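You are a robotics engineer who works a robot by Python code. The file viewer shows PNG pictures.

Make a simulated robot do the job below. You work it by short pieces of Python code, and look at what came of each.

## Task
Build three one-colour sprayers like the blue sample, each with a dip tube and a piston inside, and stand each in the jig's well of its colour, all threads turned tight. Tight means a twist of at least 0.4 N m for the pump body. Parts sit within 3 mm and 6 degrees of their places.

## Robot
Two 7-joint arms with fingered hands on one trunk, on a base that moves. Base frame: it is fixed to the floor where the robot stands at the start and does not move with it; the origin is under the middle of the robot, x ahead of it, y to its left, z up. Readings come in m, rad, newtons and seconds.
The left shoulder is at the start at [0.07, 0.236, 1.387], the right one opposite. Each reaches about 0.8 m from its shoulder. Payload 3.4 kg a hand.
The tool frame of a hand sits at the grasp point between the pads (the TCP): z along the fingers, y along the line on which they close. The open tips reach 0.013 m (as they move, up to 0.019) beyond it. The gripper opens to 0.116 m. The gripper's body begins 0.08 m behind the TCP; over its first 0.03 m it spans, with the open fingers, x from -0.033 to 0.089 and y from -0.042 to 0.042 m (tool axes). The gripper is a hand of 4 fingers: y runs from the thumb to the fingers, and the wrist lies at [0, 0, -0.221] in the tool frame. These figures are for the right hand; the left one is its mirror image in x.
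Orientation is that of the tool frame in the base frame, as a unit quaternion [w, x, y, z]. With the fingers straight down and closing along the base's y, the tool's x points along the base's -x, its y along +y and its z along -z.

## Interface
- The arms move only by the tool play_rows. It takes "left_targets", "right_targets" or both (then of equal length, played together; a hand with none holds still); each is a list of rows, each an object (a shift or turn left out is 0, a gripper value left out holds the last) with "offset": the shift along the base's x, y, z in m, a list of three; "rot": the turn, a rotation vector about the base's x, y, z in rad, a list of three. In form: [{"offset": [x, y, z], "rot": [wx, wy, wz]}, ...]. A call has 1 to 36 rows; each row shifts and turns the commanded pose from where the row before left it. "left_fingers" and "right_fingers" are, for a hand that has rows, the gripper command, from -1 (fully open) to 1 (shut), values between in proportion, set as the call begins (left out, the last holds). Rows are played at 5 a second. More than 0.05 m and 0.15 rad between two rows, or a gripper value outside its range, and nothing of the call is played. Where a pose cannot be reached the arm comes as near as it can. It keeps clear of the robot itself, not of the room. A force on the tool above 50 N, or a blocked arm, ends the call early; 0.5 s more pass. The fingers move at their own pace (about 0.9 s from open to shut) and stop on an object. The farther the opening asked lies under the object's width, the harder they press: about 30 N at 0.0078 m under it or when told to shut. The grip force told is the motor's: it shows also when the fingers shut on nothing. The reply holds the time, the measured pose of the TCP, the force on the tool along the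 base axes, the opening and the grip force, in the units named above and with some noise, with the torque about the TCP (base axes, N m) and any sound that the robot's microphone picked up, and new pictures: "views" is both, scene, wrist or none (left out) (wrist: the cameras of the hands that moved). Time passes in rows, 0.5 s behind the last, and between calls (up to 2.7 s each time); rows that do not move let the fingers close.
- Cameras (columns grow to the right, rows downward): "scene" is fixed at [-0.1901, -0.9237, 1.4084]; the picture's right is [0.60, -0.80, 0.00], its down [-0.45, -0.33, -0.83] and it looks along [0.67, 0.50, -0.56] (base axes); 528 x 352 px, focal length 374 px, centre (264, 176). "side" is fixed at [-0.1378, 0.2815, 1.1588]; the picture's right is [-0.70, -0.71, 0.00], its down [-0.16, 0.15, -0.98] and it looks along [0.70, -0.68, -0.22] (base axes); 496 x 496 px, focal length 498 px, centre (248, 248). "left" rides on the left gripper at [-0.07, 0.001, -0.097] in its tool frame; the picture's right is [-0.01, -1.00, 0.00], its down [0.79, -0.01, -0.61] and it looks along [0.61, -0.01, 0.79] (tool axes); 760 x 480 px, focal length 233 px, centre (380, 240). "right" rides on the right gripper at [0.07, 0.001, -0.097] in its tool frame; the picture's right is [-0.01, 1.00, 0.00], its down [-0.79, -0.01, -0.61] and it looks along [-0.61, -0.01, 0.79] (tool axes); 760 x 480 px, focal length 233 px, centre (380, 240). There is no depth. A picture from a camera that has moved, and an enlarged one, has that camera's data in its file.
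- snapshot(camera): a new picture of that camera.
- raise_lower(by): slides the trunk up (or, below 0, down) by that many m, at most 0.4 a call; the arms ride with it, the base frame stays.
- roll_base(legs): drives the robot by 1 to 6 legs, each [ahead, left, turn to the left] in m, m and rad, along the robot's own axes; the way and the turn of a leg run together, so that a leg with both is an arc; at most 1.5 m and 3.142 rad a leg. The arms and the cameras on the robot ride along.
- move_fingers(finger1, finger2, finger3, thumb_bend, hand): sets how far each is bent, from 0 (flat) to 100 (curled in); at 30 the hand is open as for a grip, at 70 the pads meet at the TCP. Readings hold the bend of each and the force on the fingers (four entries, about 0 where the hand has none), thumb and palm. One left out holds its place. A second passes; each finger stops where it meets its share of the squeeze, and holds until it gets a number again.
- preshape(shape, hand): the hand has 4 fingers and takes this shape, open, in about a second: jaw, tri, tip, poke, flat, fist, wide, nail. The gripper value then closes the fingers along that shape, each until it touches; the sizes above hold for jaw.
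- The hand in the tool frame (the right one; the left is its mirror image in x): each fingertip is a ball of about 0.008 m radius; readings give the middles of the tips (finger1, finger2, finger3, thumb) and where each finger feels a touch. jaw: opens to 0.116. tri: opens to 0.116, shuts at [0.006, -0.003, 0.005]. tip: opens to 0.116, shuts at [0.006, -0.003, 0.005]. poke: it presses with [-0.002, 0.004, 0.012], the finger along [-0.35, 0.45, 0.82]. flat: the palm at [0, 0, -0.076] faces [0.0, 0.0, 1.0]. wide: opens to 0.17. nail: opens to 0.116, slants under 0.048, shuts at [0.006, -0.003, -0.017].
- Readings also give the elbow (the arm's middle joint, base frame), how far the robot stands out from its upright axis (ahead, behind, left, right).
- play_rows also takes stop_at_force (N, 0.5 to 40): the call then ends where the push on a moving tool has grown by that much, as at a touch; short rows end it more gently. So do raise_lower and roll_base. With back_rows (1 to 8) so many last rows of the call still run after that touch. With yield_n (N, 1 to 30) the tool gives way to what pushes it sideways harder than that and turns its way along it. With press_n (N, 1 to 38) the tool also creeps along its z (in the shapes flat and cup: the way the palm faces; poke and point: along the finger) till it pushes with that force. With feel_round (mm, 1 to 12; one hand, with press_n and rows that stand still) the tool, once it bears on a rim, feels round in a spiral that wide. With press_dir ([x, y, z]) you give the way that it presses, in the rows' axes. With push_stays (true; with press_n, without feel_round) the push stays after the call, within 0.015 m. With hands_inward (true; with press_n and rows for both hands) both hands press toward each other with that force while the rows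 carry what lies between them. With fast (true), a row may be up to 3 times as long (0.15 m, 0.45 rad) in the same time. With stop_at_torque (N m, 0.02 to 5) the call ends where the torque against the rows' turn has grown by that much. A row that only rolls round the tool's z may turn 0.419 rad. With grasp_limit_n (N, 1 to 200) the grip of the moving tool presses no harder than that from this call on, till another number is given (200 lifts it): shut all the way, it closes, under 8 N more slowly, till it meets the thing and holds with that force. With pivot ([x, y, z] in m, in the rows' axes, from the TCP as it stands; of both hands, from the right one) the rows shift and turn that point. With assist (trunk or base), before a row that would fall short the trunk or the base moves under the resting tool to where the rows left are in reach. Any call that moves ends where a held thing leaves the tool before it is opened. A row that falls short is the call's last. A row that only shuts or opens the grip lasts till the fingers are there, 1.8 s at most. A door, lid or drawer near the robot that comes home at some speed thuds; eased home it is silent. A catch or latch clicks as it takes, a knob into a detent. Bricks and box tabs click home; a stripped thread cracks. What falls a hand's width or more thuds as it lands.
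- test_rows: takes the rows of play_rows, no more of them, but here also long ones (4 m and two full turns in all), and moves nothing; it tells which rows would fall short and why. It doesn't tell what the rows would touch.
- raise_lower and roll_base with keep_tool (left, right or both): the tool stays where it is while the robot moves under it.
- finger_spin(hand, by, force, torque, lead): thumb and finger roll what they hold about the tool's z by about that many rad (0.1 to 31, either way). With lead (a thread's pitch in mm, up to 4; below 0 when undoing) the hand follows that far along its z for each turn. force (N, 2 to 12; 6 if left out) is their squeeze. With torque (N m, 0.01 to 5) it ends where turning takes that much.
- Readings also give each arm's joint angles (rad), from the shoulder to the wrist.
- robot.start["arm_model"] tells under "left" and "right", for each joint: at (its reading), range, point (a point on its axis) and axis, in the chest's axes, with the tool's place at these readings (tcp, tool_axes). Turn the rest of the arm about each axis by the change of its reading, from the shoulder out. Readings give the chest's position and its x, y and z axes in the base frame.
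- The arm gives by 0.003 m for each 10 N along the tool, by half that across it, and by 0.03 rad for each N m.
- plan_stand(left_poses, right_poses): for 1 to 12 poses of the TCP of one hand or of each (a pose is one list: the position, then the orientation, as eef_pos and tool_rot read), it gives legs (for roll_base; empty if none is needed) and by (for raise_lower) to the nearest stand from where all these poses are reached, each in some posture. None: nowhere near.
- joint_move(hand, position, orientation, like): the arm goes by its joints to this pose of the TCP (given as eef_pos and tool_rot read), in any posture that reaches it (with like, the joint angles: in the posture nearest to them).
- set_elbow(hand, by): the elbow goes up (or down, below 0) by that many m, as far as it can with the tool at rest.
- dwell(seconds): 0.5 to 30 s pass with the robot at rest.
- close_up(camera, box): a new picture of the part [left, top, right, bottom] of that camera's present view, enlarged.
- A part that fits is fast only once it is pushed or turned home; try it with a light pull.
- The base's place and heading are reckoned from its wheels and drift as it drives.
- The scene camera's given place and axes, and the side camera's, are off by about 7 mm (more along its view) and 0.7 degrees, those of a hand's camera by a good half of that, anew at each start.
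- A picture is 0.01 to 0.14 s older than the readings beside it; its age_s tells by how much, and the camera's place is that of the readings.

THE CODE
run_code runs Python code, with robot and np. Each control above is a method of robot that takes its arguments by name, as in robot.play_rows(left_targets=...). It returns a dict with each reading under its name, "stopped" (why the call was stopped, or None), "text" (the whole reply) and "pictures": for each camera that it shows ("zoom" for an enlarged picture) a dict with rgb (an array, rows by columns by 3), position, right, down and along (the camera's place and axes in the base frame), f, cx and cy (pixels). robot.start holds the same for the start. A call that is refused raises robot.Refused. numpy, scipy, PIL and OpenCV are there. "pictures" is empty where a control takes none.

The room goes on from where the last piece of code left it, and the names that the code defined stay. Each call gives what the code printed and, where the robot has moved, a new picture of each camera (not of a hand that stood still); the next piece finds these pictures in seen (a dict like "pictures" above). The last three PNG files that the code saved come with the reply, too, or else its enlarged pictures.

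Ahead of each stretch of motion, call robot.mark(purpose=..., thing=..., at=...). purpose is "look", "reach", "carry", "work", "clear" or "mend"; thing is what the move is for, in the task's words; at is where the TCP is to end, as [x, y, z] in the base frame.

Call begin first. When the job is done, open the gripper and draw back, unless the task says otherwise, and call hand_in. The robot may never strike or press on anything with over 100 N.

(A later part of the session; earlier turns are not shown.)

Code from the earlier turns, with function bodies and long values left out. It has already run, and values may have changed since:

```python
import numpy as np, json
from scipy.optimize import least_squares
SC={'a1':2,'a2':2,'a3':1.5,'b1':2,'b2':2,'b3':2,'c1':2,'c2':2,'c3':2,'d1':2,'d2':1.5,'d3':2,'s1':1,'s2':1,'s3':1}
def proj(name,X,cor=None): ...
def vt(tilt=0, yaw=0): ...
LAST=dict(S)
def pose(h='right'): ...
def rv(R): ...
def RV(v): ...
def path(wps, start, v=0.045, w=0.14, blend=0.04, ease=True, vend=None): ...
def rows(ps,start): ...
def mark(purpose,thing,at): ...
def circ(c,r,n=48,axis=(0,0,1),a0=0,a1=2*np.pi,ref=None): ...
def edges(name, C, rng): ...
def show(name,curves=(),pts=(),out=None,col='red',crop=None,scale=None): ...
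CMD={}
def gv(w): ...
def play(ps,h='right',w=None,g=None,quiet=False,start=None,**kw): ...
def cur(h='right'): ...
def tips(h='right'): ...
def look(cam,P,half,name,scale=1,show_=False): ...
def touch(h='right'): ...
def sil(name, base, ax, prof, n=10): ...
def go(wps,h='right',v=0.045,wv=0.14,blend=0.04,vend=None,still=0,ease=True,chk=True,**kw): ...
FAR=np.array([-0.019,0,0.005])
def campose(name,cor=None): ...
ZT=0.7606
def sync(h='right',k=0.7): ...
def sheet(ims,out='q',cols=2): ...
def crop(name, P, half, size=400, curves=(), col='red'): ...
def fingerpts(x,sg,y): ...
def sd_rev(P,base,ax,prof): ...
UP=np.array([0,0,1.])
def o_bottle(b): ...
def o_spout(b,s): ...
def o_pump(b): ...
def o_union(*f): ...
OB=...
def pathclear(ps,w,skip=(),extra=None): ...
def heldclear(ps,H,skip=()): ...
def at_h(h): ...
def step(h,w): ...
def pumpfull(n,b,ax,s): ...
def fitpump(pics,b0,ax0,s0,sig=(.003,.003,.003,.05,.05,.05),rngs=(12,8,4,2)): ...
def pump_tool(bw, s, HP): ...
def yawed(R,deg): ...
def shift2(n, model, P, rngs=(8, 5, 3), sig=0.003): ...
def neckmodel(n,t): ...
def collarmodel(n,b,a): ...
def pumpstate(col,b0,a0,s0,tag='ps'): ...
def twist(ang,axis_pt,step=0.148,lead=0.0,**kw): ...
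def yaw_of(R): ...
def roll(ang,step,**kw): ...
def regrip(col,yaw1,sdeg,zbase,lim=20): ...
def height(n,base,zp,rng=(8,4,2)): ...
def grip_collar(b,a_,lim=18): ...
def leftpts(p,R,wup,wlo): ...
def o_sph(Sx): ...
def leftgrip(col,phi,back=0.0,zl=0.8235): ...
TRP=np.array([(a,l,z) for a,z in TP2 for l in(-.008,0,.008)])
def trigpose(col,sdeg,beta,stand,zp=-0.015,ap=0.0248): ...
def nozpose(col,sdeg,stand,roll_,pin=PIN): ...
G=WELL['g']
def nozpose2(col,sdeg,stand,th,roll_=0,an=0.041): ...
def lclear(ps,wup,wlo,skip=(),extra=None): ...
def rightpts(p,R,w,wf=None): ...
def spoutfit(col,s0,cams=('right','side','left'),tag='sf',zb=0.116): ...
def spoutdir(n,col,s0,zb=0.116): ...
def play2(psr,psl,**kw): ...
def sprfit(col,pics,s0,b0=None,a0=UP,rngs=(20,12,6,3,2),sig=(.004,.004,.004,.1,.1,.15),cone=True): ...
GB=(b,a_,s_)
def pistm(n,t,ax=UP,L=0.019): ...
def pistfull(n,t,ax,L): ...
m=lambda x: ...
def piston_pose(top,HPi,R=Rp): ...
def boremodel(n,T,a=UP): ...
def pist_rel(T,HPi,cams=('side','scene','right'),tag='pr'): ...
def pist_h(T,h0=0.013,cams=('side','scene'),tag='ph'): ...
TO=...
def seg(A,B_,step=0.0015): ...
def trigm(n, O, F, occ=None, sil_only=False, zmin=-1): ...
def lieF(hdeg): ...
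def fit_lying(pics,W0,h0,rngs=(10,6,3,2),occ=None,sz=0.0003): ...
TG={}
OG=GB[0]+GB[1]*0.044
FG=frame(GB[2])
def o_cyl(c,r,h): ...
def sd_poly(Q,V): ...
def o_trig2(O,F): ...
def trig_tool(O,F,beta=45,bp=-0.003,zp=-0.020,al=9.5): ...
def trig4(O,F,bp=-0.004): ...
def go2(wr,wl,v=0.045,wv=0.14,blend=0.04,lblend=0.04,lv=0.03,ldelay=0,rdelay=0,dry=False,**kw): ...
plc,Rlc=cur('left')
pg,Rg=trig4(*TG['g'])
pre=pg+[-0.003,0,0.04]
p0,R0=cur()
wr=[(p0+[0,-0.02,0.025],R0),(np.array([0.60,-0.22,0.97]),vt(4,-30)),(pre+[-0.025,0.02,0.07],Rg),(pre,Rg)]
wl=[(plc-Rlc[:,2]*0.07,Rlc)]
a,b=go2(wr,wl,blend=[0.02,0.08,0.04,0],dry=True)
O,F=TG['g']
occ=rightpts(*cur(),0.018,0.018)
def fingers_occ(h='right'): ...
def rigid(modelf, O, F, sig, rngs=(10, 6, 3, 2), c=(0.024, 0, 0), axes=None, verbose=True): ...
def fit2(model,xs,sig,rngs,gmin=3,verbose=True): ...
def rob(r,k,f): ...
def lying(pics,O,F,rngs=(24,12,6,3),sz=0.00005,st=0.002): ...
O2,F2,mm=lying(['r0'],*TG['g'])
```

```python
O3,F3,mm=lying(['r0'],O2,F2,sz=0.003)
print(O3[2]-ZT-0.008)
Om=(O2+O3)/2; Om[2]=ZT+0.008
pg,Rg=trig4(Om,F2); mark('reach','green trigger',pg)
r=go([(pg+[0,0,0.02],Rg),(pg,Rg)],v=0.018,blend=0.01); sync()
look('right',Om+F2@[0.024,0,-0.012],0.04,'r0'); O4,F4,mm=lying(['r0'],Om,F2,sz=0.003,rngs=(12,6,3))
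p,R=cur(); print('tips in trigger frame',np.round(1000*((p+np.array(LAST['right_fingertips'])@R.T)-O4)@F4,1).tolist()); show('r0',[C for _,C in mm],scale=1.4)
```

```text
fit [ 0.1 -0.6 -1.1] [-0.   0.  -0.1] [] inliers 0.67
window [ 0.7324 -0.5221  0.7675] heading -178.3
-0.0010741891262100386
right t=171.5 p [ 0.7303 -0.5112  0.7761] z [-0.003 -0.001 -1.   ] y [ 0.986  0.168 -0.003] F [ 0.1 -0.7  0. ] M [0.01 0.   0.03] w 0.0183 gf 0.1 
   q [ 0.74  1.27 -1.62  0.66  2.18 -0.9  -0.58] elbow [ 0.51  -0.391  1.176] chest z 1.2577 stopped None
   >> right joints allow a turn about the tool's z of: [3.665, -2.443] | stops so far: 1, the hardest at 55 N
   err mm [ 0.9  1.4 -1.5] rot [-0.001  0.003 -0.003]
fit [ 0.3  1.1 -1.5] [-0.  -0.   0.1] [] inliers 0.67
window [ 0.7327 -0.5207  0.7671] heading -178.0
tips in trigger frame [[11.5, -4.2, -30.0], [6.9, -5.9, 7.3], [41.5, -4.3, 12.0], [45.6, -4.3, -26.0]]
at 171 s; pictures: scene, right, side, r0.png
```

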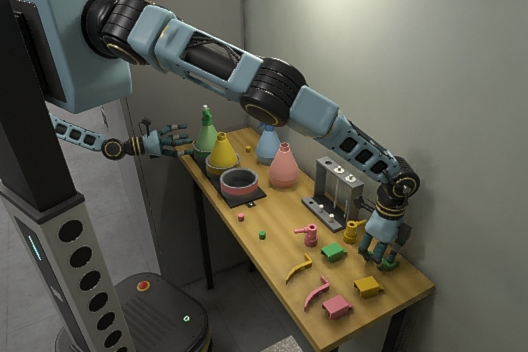

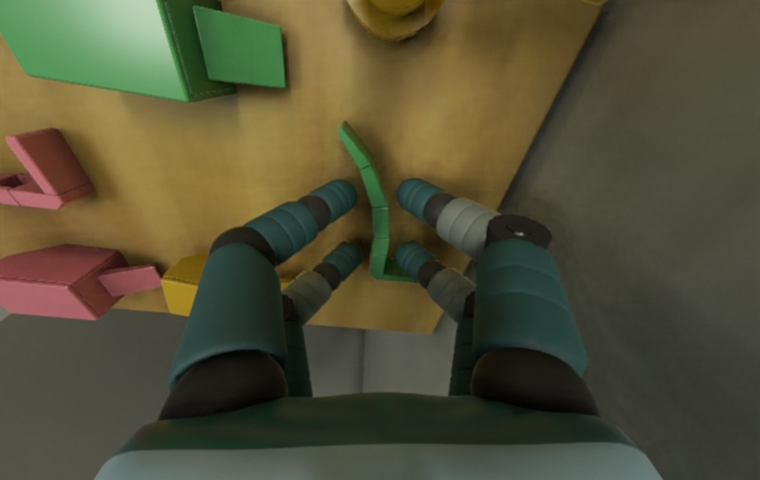

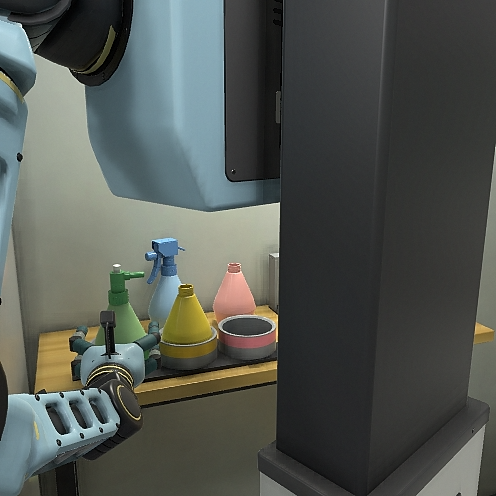

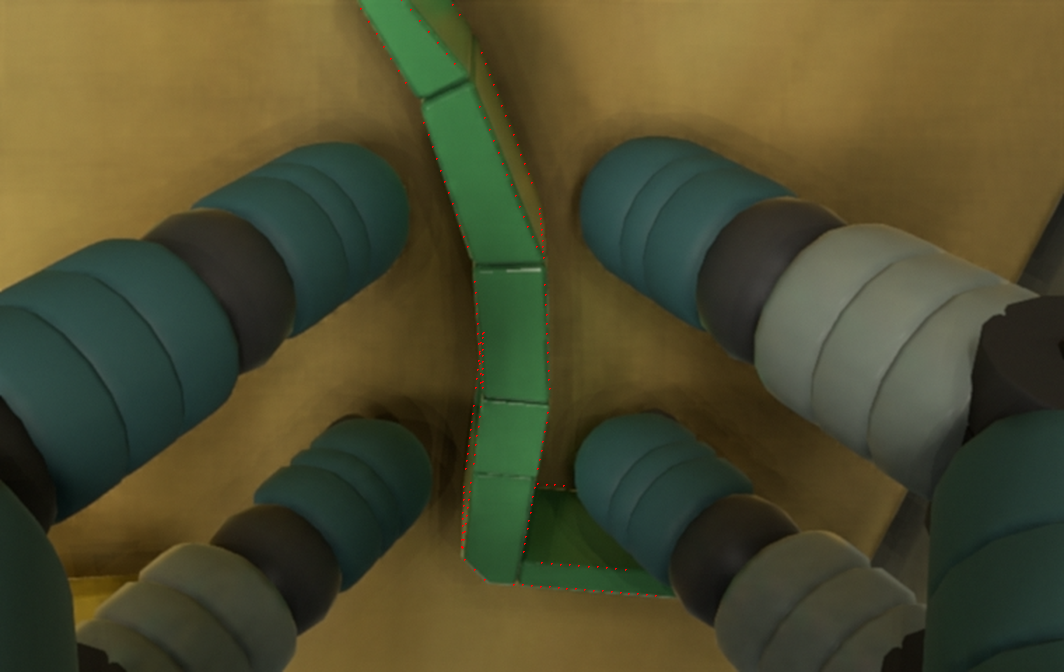

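```python
p0,R0=cur(); play([(p0-[0,0,0.001],R0)]*2,g=1,grasp_limit_n=6); tips(); touch()
p0,R0=cur(); mark('carry','green trigger',p0+[0,0,0.04])
def inhand(name,HT,sig=(.002,.002,.002,.06,.06,.06),rngs=(12,6,3)):
    p,R=cur(); O=p+R@HT[0]; F=R@HT[1]; look('right',O+F@[0.024,0,-0.012],0.042,name); occ=fingers_occ()
    O,F,mm=rigid(lambda O,F:trigm(name,O,F,occ),O,F,sig,rngs,axes=F); show(name,[C for _,C in mm],scale=1.4)
    print('tips in trigger frame',np.round(1000*((p+np.array(LAST['right_fingertips'])@R.T)-O)@F,1).tolist())
    return R.T@(O-p),R.T@F
HT=(R0.T@(O4-p0),R0.T@F4)
r=go([(p0+[-0.005,0,0.04],R0)],v=0.025); sync(); tips()
HT=inhand('r0',HT)
```

```text
right t=172.4 p [ 0.7303 -0.5111  0.7763] z [-0.001 -0.002 -1.   ] y [ 0.986  0.168 -0.001] F [ 0.2 -1.1  1.3] M [-0.   -0.02 -0.01] w 0.0023 gf 5.7 
   q [ 0.74  1.27 -1.62  0.66  2.18 -0.9  -0.58] elbow [ 0.51  -0.391  1.176] chest z 1.2578 stopped None
   >> right joints allow a turn about the tool's z of: [3.665, -2.443] | stops so far: 1, the hardest at 55 N
   err mm [0.2 0.5 0.8] rot [-0.001 -0.    -0.002]
tips [[18.9, 11.0, 5.1], [-19.6, 10.8, 4.6], [-19.5, -11.4, 5.1], [18.6, -10.1, 5.0]] forces [2.5, 1.6, 1.5, 0.0, 2.3, 0.0] bend [68.0, 68.0, 68.0, 70.0]
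{'right_touch': [[0.0164, 0.0044, 0.0056], [-0.0185, 0.004, 0.0046], [-0.0192, -0.0043, 0.0049], [0.0202, -0.0028, 0.0045]]}
right t=173.6 p [ 0.7257 -0.5129  0.8174] z [-0.002 -0.004 -1.   ] y [ 0.986  0.168 -0.002] F [0.4 0.5 0.1] M [-0.02 -0.01 -0.01] w 0.0044 gf 5.9 
   q [ 0.81  1.44 -1.61  0.89  2.06 -0.92 -0.46] elbow [ 0.494 -0.413  1.213] chest z 1.2577 stopped None
   >> right joints allow a turn about the tool's z of: [3.491, -2.443] | stops so far: 1, the hardest at 55 N
   err mm [ 0.7 -1.3  1.9] rot [-0.003  0.001 -0.002]
tips [[19.0, 10.4, 4.0], [-18.4, 10.6, 3.9], [-19.0, -10.7, 4.7], [18.1, -9.0, 5.5]] forces [5.8, 5.4, 5.6, 0.0, 5.6, 0.0] bend [69.0, 69.0, 69.0, 69.0]
fit [-0.3 -0.1 -0.2] [ 0.3  0.5 -0. ] [] inliers 0.54
tips in trigger frame [[19.1, -4.6, -29.2], [13.5, -4.5, 7.7], [34.5, -3.7, 11.4], [38.2, -3.1, -25.5]]
at 174 s; pictures: scene, right, left, side, r0.png
```

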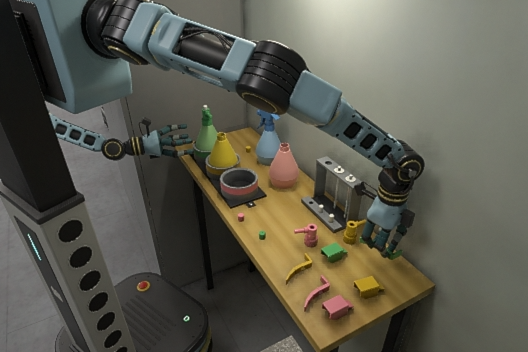

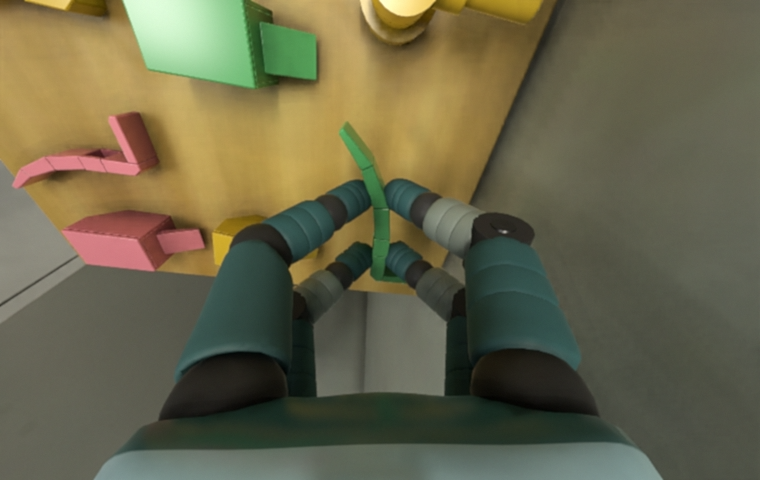

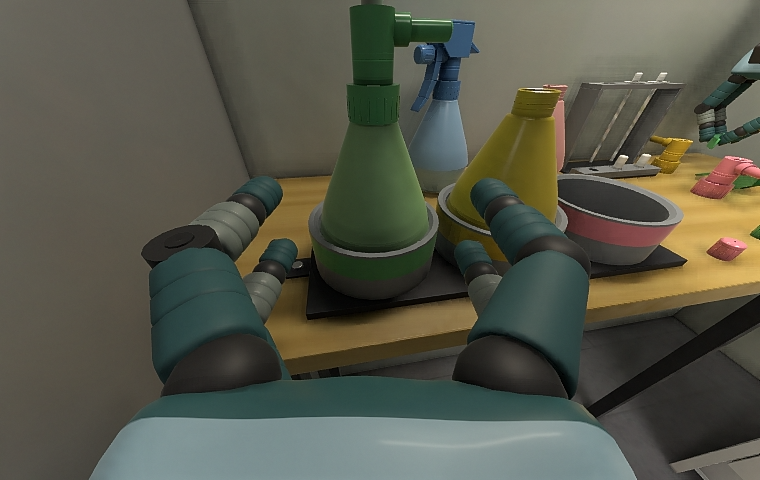

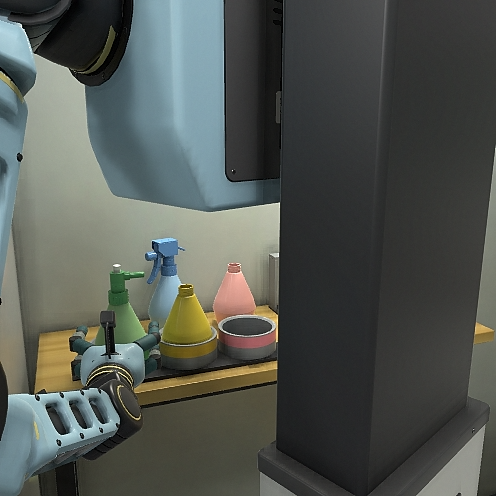

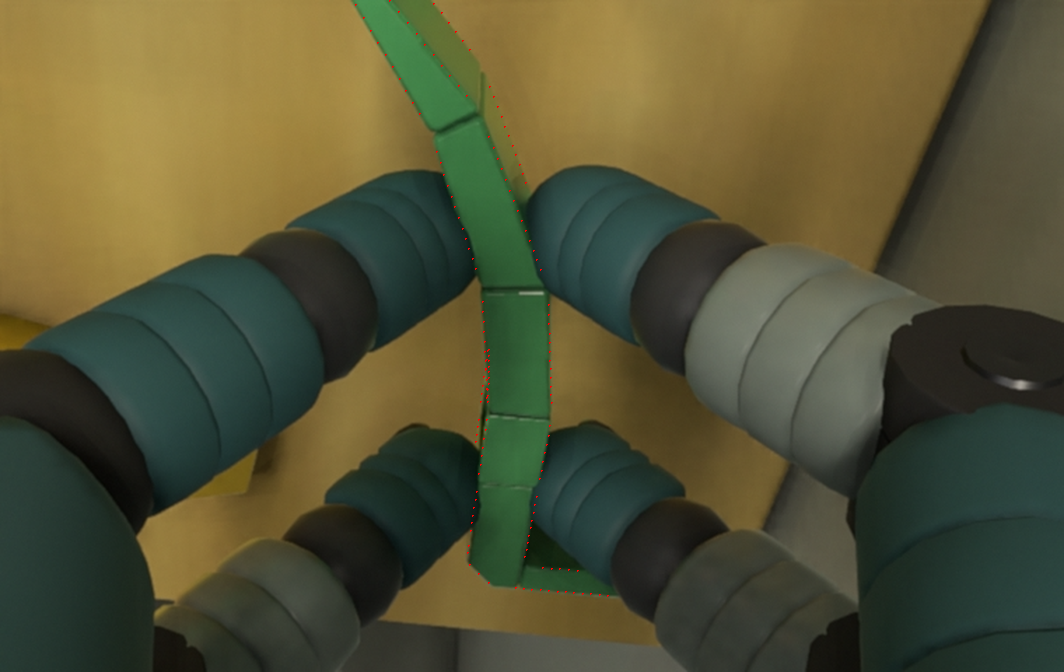

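```python
def held_pose(O,F,HT): R=F@HT[1].T; return O-R@HT[0],R
Fi=lieF(-75); Oi=np.array([0.60,-0.24,ZT+0.008])-Fi[:,0]*0.024
pi_,Ri=held_pose(Oi,Fi,HT); p0,R0=cur(); mid=RV(rv(Ri@R0.T)*0.5)@R0
wps=[(p0+[-0.025,0.015,0.05],RV(rv(Ri@R0.T)*0.08)@R0),(np.array([0.635,-0.37,0.875]),mid),(pi_+[0,0,0.06],Ri),(pi_+[0,0,0.006],Ri)]
ps=path(wps,cur(),blend=[0.03,0.06,0.03,0]); Hh=np.c_[HT[0]+TRP@HT[1].T,np.full(len(TRP),0.001)]
print(len(ps),pathclear(ps,0.005),heldclear(ps,Hh)); mark('carry','green trigger',pi_)
c1=pathclear(ps,0.005); c2=heldclear(ps,Hh)
if min([v for k,v in {**c1,**c2}.items() if k!='table'])>10:
    r=go(wps,blend=[0.03,0.06,0.03,0]); sync(); p0,R0=cur()
    r=play([(np.r_[p0[:2],z],R0) for z in np.linspace(p0[2],pi_[2]-0.004,6)[1:]],stop_at_force=1.5); tips()
```

```text
17 {'wall': 25, 'table': 9} {'table': 5, 'gsh': 26, 'gnoz': 26}
right t=177.4 p [ 0.59   -0.245   0.7799] z [-0.009 -0.004 -1.   ] y [-0.399  0.917 -0.   ] F [0.6 0.1 0.9] M [ 0.02 -0.   -0.02] w 0.0044 gf 6.1 
   q [ 0.72  1.51 -1.61  2.01  1.04 -0.83 -0.85] elbow [ 0.479 -0.427  1.221] chest z 1.256 stopped None
   >> right joints allow a turn about the tool's z of: [3.84, -2.094] | stops so far: 1, the hardest at 55 N
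   err mm [-2.1 -0.1 -3.2] rot [-0.002  0.005  0.004]
right t=179.2 p [ 0.5908 -0.2445  0.7765] z [-0.009 -0.004 -1.   ] y [-0.399  0.917 -0.   ] F [ 0.2 -0.6 -0.2] M [-0.    0.01 -0.02] w 0.0045 gf 5.5 
   q [ 0.72  1.5  -1.61  1.99  1.04 -0.82 -0.85] elbow [ 0.484 -0.423  1.219] chest z 1.2559 stopped stopped in row 5 (right hand): the force on the tool changed by as much as was asked; the commanded pose now lies on the row's line, as far along as the tool got
   >> right joints allow a turn about the tool's z of: [3.84, -2.094] | stops so far: 1, the hardest at 55 N | stopped in row 5 (right hand): the force on the tool changed by as much as was asked; the commanded pose now lies on the row's line, as far along as the tool got
tips [[19.0, 10.4, 4.0], [-18.4, 10.6, 3.9], [-19.0, -10.7, 4.7], [18.1, -9.0, 5.5]] forces [6.0, 5.5, 5.8, 0.1, 5.6, 0.1] bend [69.0, 69.0, 69.0, 69.0]
at 179 s; pictures: scene, right, side
```

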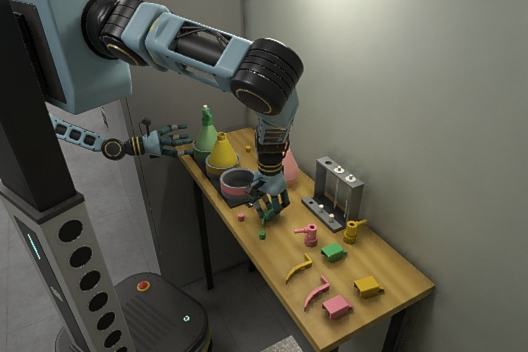

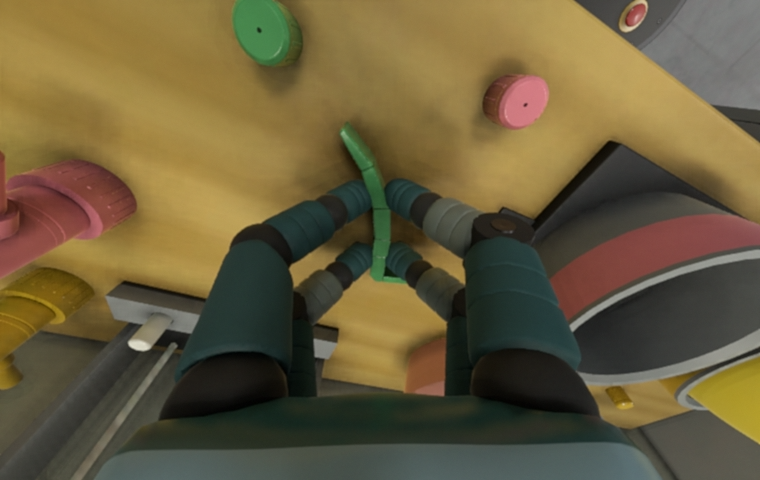

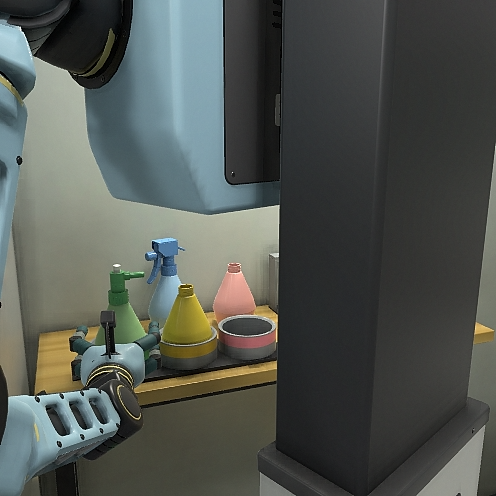

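```python
p0,R0=cur(); Oi=p0+R0@HT[0]; Fi=R0@HT[1]; print(Oi[2]-ZT); Fi=lieF(np.degrees(np.arctan2(Fi[1,0],Fi[0,0])))
def pin_path(keys,start,pin,nrows=None,v=0.02,w=0.14,ease=True,blend=0.01):
    # path of the pinch point rather than the TCP
    S=(start[0]+start[1]@pin,start[1]); K=[(p+R@pin,R) for p,R in keys]
    return [(P-R@pin,R) for P,R in path(K,S,v=v,w=w,blend=blend,ease=ease)]
k1=trig_tool(Oi,Fi,68,-0.006,0.002,8.5); k1=(k1[0]+Fi[:,0]*0.001,k1[1]); k2=trig_tool(Oi,Fi,45,-0.0025)
ps=[cur()]+pin_path([k1,k2],cur(),FAR,w=0.135)
f=o_trig2(Oi,Fi); print(len(ps),pathclear(ps,0.02),[round(1000*(lambda H:(f(H[:,:3])-H[:,3]).min())(rightpts(p,R,0.02))) for p,R in ps])
t=robot.test_rows(right_targets=rows(ps,cur()))['text']; print(t.split('\n')[0])
cl=min((lambda H:(f(H[:,:3])-H[:,3]).min())(rightpts(p,R,0.02)) for p,R in ps)
if 'every row' in t and cl>0.002:
    mark('reach','green trigger',k2[0]); r=play(ps,w=0.02); sync()
    look('right',Oi+Fi@[0.024,0,-0.012],0.042,'r0'); O4,F4,mm=lying(['r0'],Oi,Fi,sz=0.002,rngs=(16,8,4,2))
    p,R=cur(); print('tips in trigger frame',np.round(1000*((p+np.array(LAST['right_fingertips'])@R.T)-O4)@F4,1).tolist(),'pinch',np.round(1000*(p+R@FAR-O4)@F4,1),'y',F4.T@R[:,1]); show('r0',[C for _,C in mm],scale=1.4)
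```

```text
0.007371674109253767
10 {'table': 3, 'pbot': 22, 'rack': 27, 'wells': 25, 'pnoz': 26} [5, 6, 6, 5, 5, 6, 6, 6, 6, 6]
every row is in reach
right t=182.2 p [ 0.5726 -0.25    0.7874] z [-0.642 -0.29  -0.71 ] y [-0.417  0.909  0.005] F [-0.1 -0.2  0. ] M [-0.03  0.02  0.01] w 0.0203 gf 0.0 
   q [ 0.82  1.04 -1.56  1.37  1.58 -1.62 -1.25] elbow [ 0.542 -0.345  1.144] chest z 1.2554 stopped None
   >> right joints allow a turn about the tool's z of: [4.189, -1.745] | stops so far: 1, the hardest at 55 N
   err mm [ 1.6  1.2 -0. ] rot [ 0.007 -0.001 -0.002]
fit [0.6 0.7 0.2] [-0.   0.   0.2] [] inliers 0.68
window [ 0.5993 -0.2389  0.7688] heading -74.5
tips in trigger frame [[13.3, -29.1, -48.7], [8.3, -2.0, -21.3], [43.7, -2.3, -15.8], [48.0, -27.6, -42.2]] pinch [ 26.2  -1.7 -19.5] y [-0.987  -0.0019 -0.1606]
at 182 s; pictures: scene, right, left, side, r0.png
```

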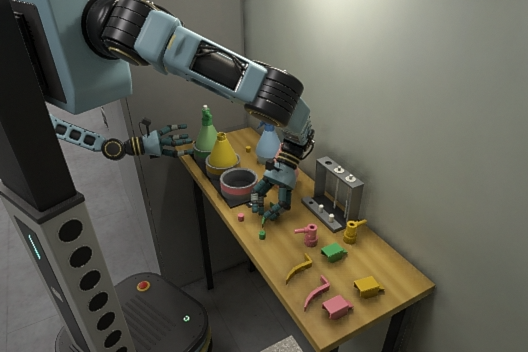

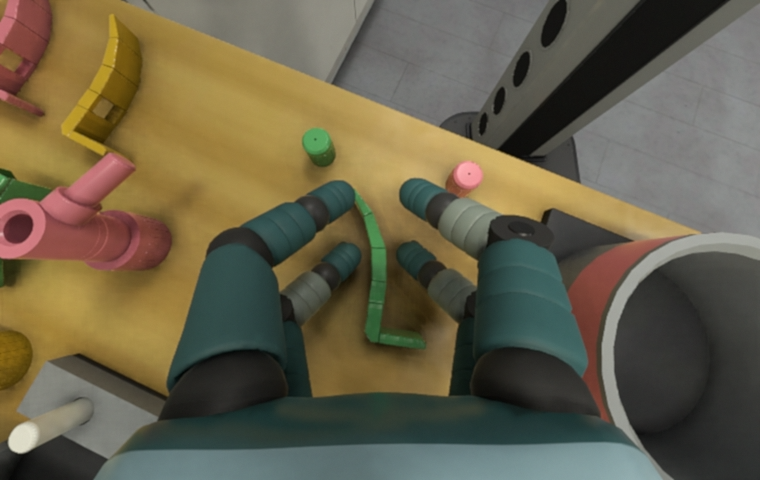

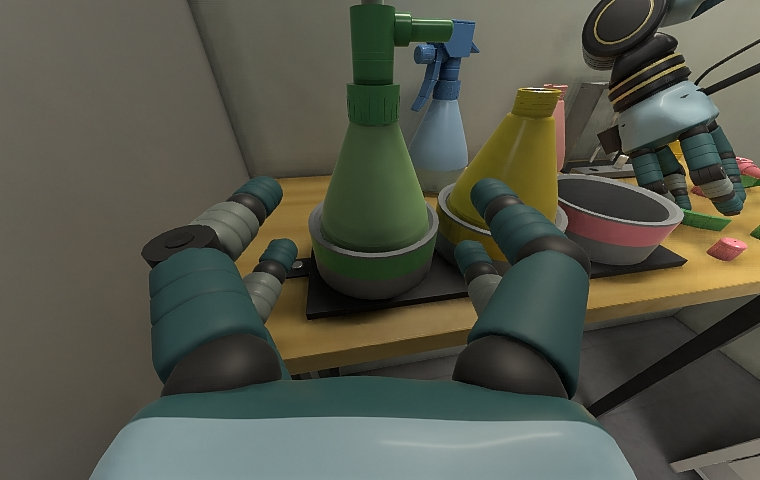

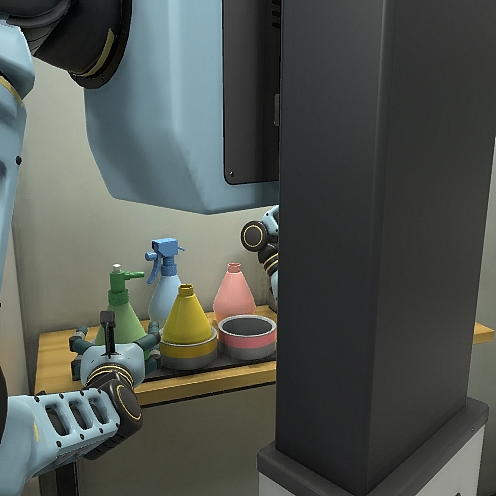

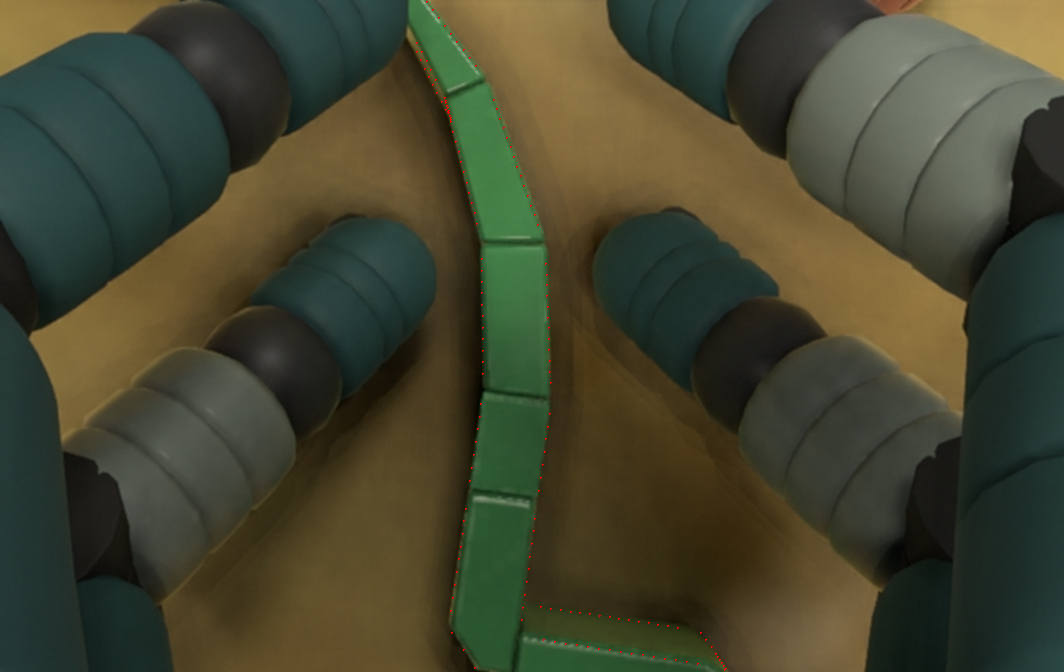

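```python
p0,R0=cur(); p1=p0+F4@[0.0002,-0.0006,-0.001]; play([(p1,R0)]*3,g=1,grasp_limit_n=6); tips(); touch()
p0,R0=cur(); mark('carry','green trigger',trig_tool(OG+FG[:,0]*0.016,FG)[0])
HT=(R0.T@(O4-p0),R0.T@F4)
r=go([(p0+[-0.004,0,0.05],R0)],v=0.03); sync(); tips()
HT=inhand('r0',HT); print(np.round(HT[1],3))
```

```text
right t=183.3 p [ 0.5705 -0.2527  0.7875] z [-0.64  -0.292 -0.711] y [-0.419  0.908  0.004] F [-0.4 -0.1 -0.3] M [-0.04  0.02  0.01] w 0.0004 gf 6.2 
   q [ 0.82  1.04 -1.56  1.38  1.57 -1.61 -1.24] elbow [ 0.541 -0.343  1.145] chest z 1.2554 stopped None
   >> right joints allow a turn about the tool's z of: [4.189, -1.745] | stops so far: 1, the hardest at 55 N
   err mm [-0.7 -1.9 -0.5] rot [ 0.004 -0.003  0.001]
tips [[19.2, 6.8, 5.6], [-19.5, 10.7, 4.8], [-18.9, -11.3, 5.3], [18.1, -7.0, 4.7]] forces [0.1, 1.1, 1.1, 0.0, 0.1, 0.0] bend [70.0, 68.0, 68.0, 70.0]
{'right_touch': [None, [-0.0193, 0.0039, 0.0034], [-0.0188, -0.0041, 0.0053], None]}
right t=184.5 p [ 0.5668 -0.2517  0.8382] z [-0.642 -0.295 -0.708] y [-0.417  0.909 -0.001] F [0.7 0.1 0.7] M [ 0.01  0.02 -0.01] w 0.0009 gf 6.2 
   q [ 0.87  1.17 -1.52  1.58  1.6  -1.7  -1.17] elbow [ 0.537 -0.365  1.172] chest z 1.2554 stopped None
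   >> right joints allow a turn about the tool's z of: [4.189, -1.745] | stops so far: 1, the hardest at 55 N
   err mm [-0.4 -0.9  0.2] rot [-0.003 -0.001 -0.001]
tips [[18.7, 6.0, 3.6], [-19.2, 10.2, 3.8], [-18.6, -9.6, 3.3], [18.0, -6.2, 3.9]] forces [0.0, 5.2, 5.2, 0.0, 0.1, 0.0] bend [71.0, 69.0, 69.0, 70.0]
fit [0.  0.2 1.1] [ 0.1  0.  -1.2] [] inliers 0.58
tips in trigger frame [[25.3, -30.1, -47.8], [16.2, -3.4, -22.2], [35.8, -3.7, -19.1], [37.3, -29.2, -45.6]]
[[ 0.13  -0.705 -0.697]
 [-0.987 -0.023 -0.161]
 [ 0.097  0.709 -0.698]]
at 185 s; pictures: scene, right, left, side, r0.png
```

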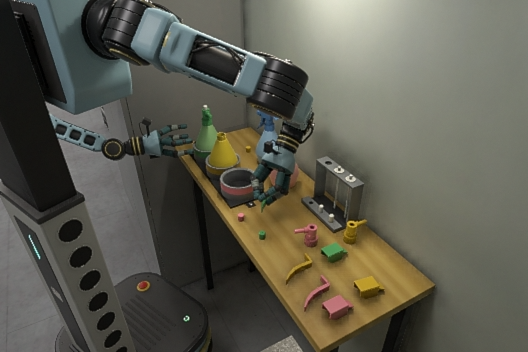

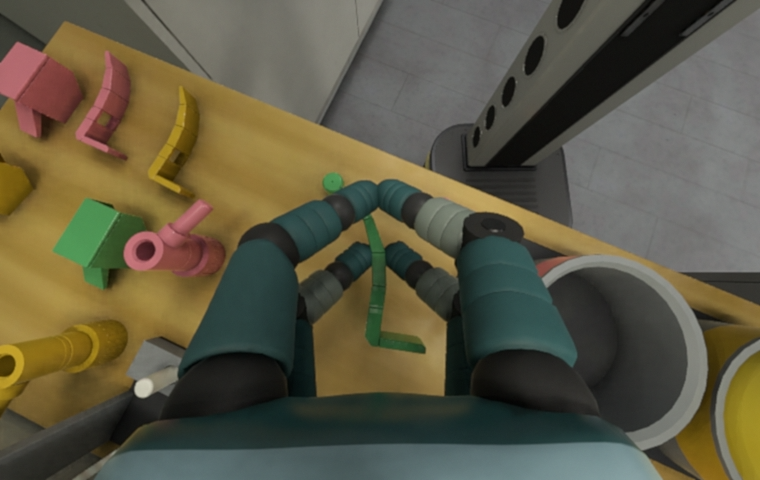

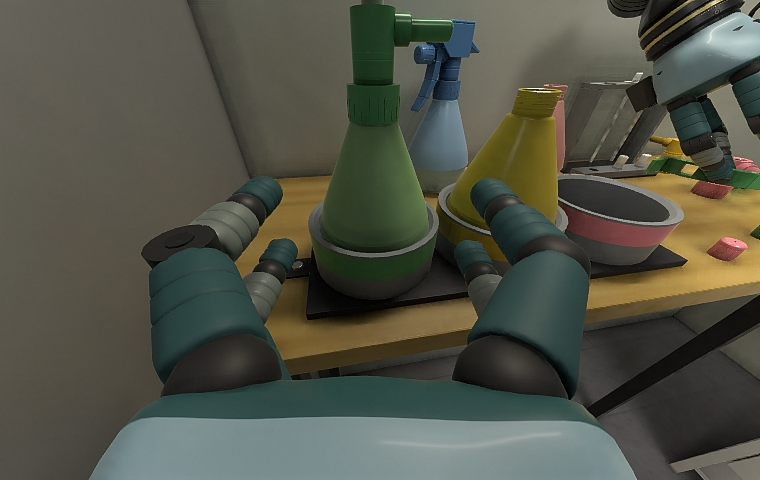

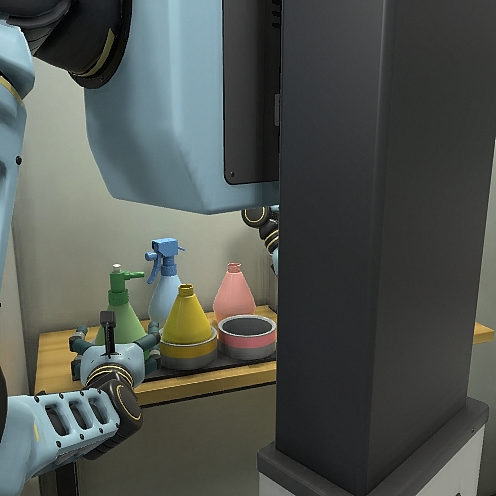

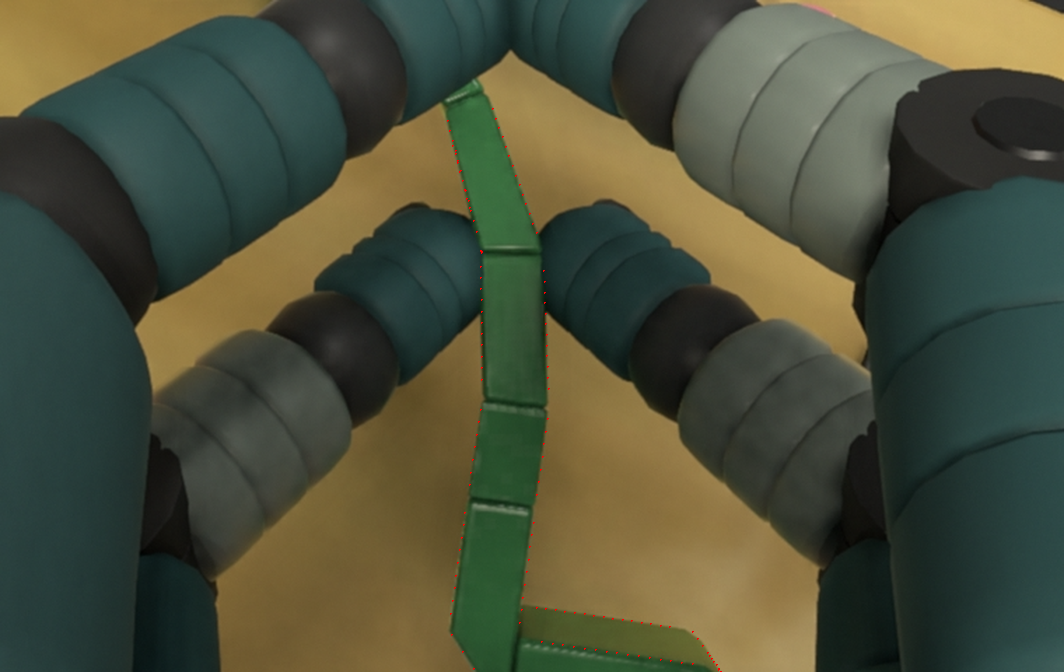

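```python
def trig_pts(HT):
    P=[np.array([a,b,z]) for i in range(len(TO)) for a,z in np.linspace(TO[i],TO[(i+1)%len(TO)],4)[:-1] for b in(-.008,0,.008)]
    P=np.array(P); return np.c_[HT[0]+P@HT[1].T,np.zeros(len(P))]
pm,Rm=held_pose(OG+FG[:,0]*0.030,FG,HT); p0,R0=cur(); dR=rv(Rm@R0.T)
wps=[(np.array([0.555,-0.19,0.92]),RV(dR*0.2)@R0),(np.array([0.535,-0.03,0.985]),RV(dR*0.75)@R0),(pm-Rm[:,2]*0.05+[0.008,0,0.008],Rm),(pm,Rm)]
ps=path(wps,cur(),blend=[0.05,0.05,0.025,0]); LP=leftpts(*pose('left'),0.092,0.092)
c1=pathclear(ps,0.004,extra={'left':o_sph(LP)}); c2=heldclear(ps,trig_pts(HT)); t=robot.test_rows(right_targets=rows(ps,cur()))['text']
print(len(ps),c1,c2,t.split('\n')[0])
if 'every row' in t and min({**c1,**c2}.values())>=3 and min(c1.values())>=3:
    r=go(wps,blend=[0.05,0.05,0.025,0]); sync(); tips()
    c=OG+FG[:,0]*0.04
    for cam in('right','side','scene','left'): look(cam,c,0.04,'m'+cam)
    sheet([crop('m'+cam,c,0.04,600) for cam in('right','side','scene','left')],'q',2)
```

```text
15 {'ybot': 26, 'gbot': 4, 'left': 25} {'ybot': 16, 'gbot': 5} right hand would fall short: row 8, 9 (row 8: joint 4 at its end (1 is at the shoulder); short by 0.016 m and 0.087 rad; another posture of the arm reaches the last pose; with assist the robot looks for a place from which the rows are in reach)
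at 185 s; pictures: scene, side
```

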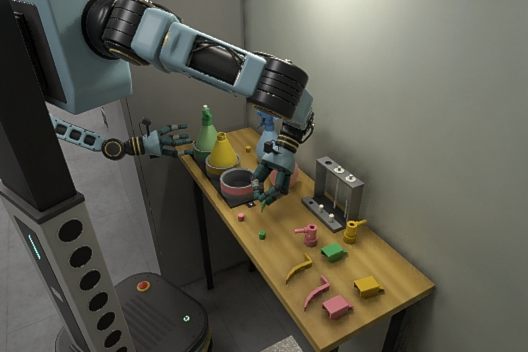

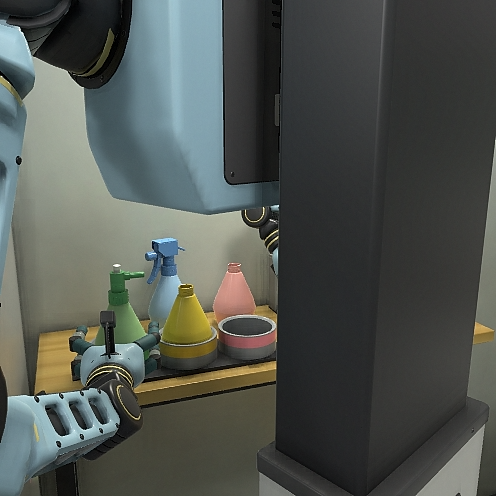

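```python
ok=None
for f1,f2,P2 in[(0.15,0.55,[0.555,-0.02,0.98]),(0.1,0.45,[0.56,-0.02,0.98]),(0.1,0.5,[0.56,0.01,0.985]),(0.1,0.4,[0.57,0.0,0.98])]:
    wps=[(np.array([0.56,-0.19,0.91]),RV(dR*f1)@R0),(np.array(P2),RV(dR*f2)@R0),(pm-Rm[:,2]*0.045+[0.008,0,0.008],Rm),(pm,Rm)]
    ps=path(wps,cur(),blend=[0.05,0.05,0.02,0])
    c1=pathclear(ps,0.004,extra={'left':o_sph(LP)}); c2=heldclear(ps,trig_pts(HT)); t=robot.test_rows(right_targets=rows(ps,cur()))['text']
    print(len(ps),c1,c2,t.split('\n')[0][:150])
    if 'every row' in t and min(c1.values())>=3 and min(c2.values())>=3: ok=wps; break
if ok:
    r=go(ok,blend=[0.05,0.05,0.02,0]); sync(); tips()
    c=OG+FG[:,0]*0.04
    for cam in('right','side','scene','left'): look(cam,c,0.04,'m'+cam)
    sheet([crop('m'+cam,c,0.04,600) for cam in('right','side','scene','left')],'q',2)
```

```text
15 {'ybot': 26, 'gbot': 4, 'left': 25} {'ybot': 16, 'gbot': 5} every row is in reach
right t=188.7 p [0.5479 0.0689 0.8976] z [ 0.701 -0.132 -0.701] y [ 0.025  0.987 -0.161] F [-0.   0.3 -0.6] M [0.01 0.01 0.01] w 0.0009 gf 5.5 
   q [ 1.4   0.12 -2.14  2.03  0.77 -1.86  0.9 ] elbow [ 0.591 -0.088  1.192] chest z 1.2542 stopped None
   >> right joints allow a turn about the tool's z of: [2.269, -4.014] | stops so far: 1, the hardest at 55 N
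   err mm [-1.2 -0.4  0.1] rot [ 0.     0.003 -0.002]
tips [[18.7, 6.0, 3.6], [-19.2, 10.2, 3.8], [-18.6, -9.6, 3.3], [18.0, -6.2, 3.9]] forces [0.1, 5.2, 5.1, 0.1, 0.0, 0.1] bend [71.0, 69.0, 69.0, 70.0]
at 189 s; pictures: scene, right, left, side, q.png
```

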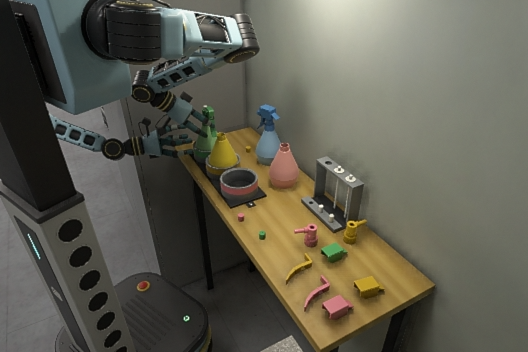

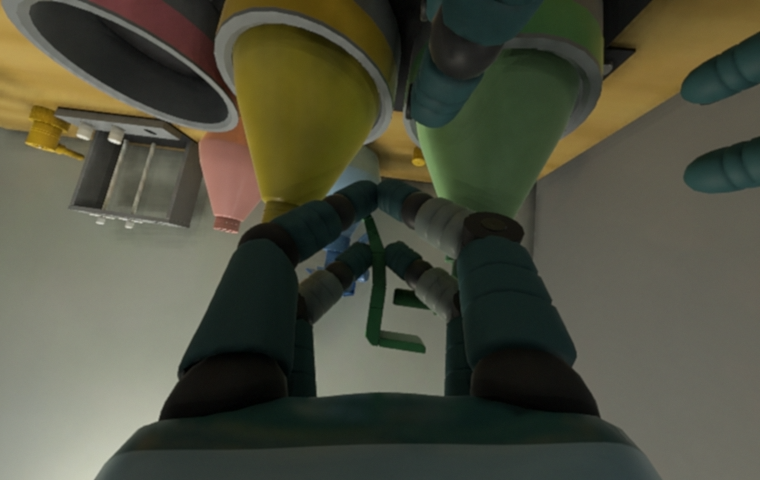

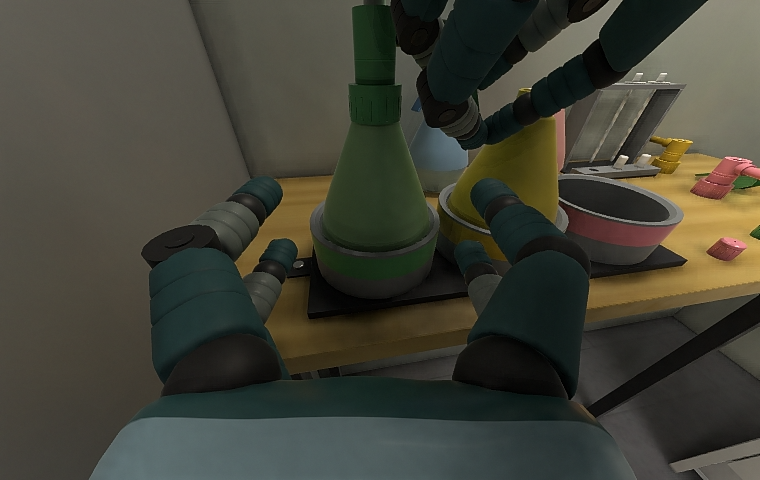

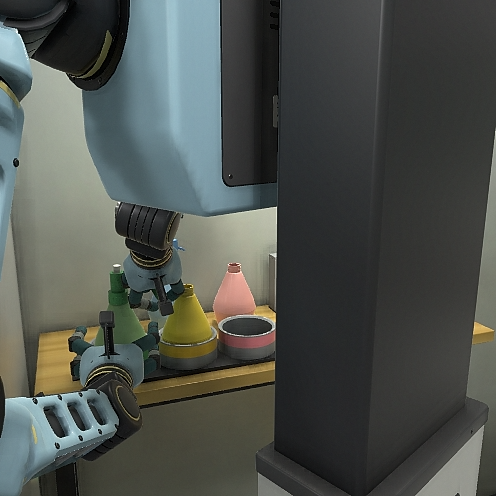

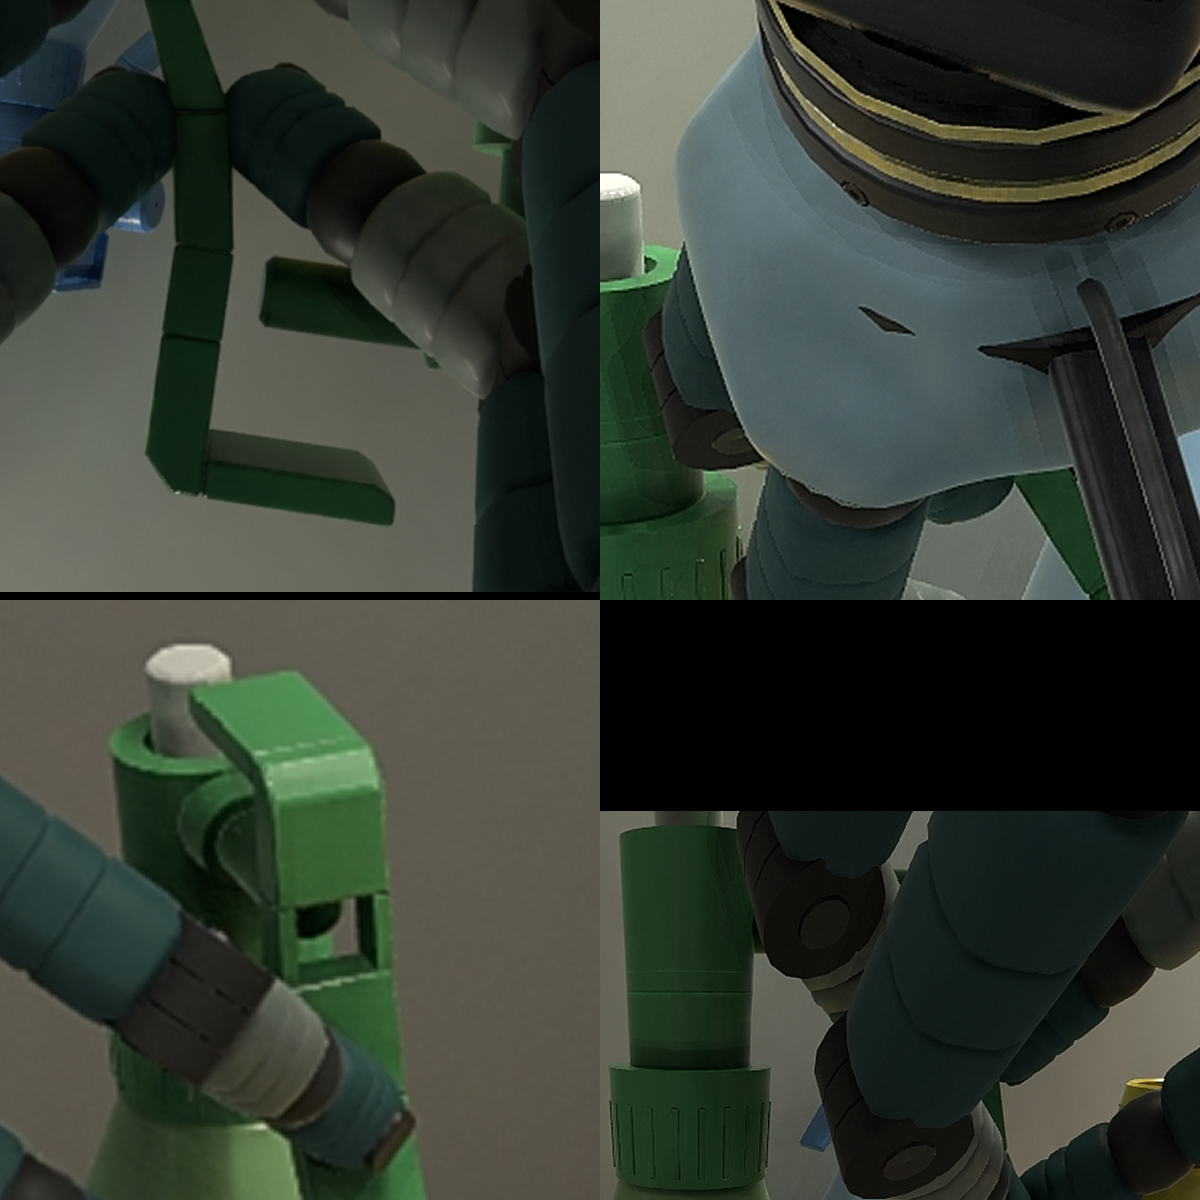

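```python
def hide(curves,occ,pad=0.001):
    out=[]
    for n,C in curves:
        cam=campose(n)[0]; d=C-cam; L=np.linalg.norm(d,axis=1); u=d/L[:,None]; w=occ[:,:3]-cam; t=u@w.T; dist=np.sqrt(np.maximum((w*w).sum(1)[None]-t*t,0))
        hid=((dist<occ[None,:,3]+pad)&(t<L[:,None])&(t>0)).any(1)
        if (~hid).sum()>=3: out.append((n,C[~hid]))
    return out
def winm(n,O,F):
    o=F.T@(campose(n)[0]-O)
    if o[0]<0.1: return []
    h=0.00575; Q=np.array([[.028,-h,-h],[.028,h,-h],[.028,h,h],[.028,-h,h]])
    return [(n,O+seg(Q[i],Q[(i+1)%4],0.001)@F.T) for i in range(4)]
def tipm(n,O,s):
    return sil(n,O,s,[(0.026,0.005),(0.0435,0.005)],12)+[(n,circ(O+s*0.0437,0.0047,12,s,-0.9,0.9,campose(n)[0]-O))]
def headm(n,O,a=UP):
    T=O+a*0.008; o=campose(n)[0]
    return [(n,circ(T,0.012,30,a))]+sil(n,T-a*0.03,a,[(0,0.012),(0.03,0.012)],12)+pistm(n,T+a*0.012,a,0.009)
def trig_occ(O,F):
    P=np.array([[a,b,z] for a,z in np.r_[np.linspace((24,22),(24,-6),9),np.linspace((24,-6),(27,-23),5),np.linspace((27,-23),(35,-41),5),np.linspace((-3,22.7),(22,22.7),9)]/1000 for b in(-.005,0,.005)])
    return np.c_[O+P@F.T,np.full(len(P),0.004)]
def trig_rel(HT,OG,FG,tag='m',rng=(12,8,4,2)):
    p,R=cur(); O=p+R@HT[0]; F=R@HT[1]; occ=fingers_occ(); c=OG+FG[:,0]*0.04; ims=[]
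    for cam in('right','scene'): look(cam,c,0.045,tag+cam)
    nr,ns=tag+'right',tag+'scene'; s=FG[:,0]
    O,F,mm=rigid(lambda O,F:trigm(nr,O,F,occ),O,F,(.002,.0005,.002,.03,.05,.03),rng,axes=F); HT2=(R.T@(O-p),R.T@F)
    xa,e1,e2=shift2(nr,lambda d:hide(tipm(nr,OG,s),occ) and [(n,C+d) for n,C in hide(tipm(nr,OG,s),occ)],c,rngs=(20,10,5,2))
    W=O+F[:,0]*0.024; tipP=OG+s*0.044
    A=[e1,e2]; b=[(W-tipP)@e1-xa[0],(W-tipP)@e2-xa[1]]; print('right: spout shift',np.round(1000*xa,1))
    ims.append(crop(nr,c,0.04,700,[C for _,C in mm]+[C+e1*xa[0]+e2*xa[1] for _,C in hide(tipm(nr,OG,s),occ)]))
    hm=hide(headm(ns,OG),np.r_[occ,trig_occ(O,F)],0.0015); xa,e1,e2=shift2(ns,lambda d:[(n,C+d) for n,C in hm],OG,rngs=(10,6,3,2))
    v=np.cross(e1,e2); ax=np.array([e1,e2,v]).T
    O3,F3,m3=rigid(lambda O,F:hide(trigm(ns,O,F)+winm(ns,O,F),occ,0.002),O,F,(.003,.003,.00005,.02,.02,.03),(12,8,4,2),axes=ax)
    W3=O3+F3[:,0]*0.024; A+=[e1,e2]; b+=[(W3-tipP)@e1-xa[0],(W3-tipP)@e2-xa[1]]; print('scene: pump shift',np.round(1000*xa,1))
    ims.append(crop(ns,c,0.04,700,[C for _,C in m3]+[C+e1*xa[0]+e2*xa[1] for _,C in hm])); sheet(ims,'q',2)
    A=np.array(A); d=np.linalg.lstsq(A,np.array(b),rcond=None)[0]
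    print('window - tip (forward,left,up)',np.round(1000*FG.T@d,1),'res',np.round(1000*(A@d-b),1),'turn hand cam',np.round(np.degrees(FG.T@rv(F@FG.T)),1),'scene',np.round(np.degrees(FG.T@rv(F3@FG.T)),1))
    return d,HT2,F3
d,HT2,F3=trig_rel(HT,OG,FG)
```

```text
fit [ 0.   0.1 -0.2] [-0.3  0.1  0.1] [] inliers 0.74
right: spout shift [ 1.8 -0.8]
fit [-0.5  1.7 -0. ] [-0.2  0.3 -1.2] [] inliers 0.78
scene: pump shift [-0.3  0.2]
window - tip (forward,left,up) [ 8.5 -0.3  0.7] res [-0.  0.  0. -0.] turn hand cam [-0.4  0.1  0. ] scene [-1.6  0.3 -0.2]
at 189 s; pictures: q.png
```

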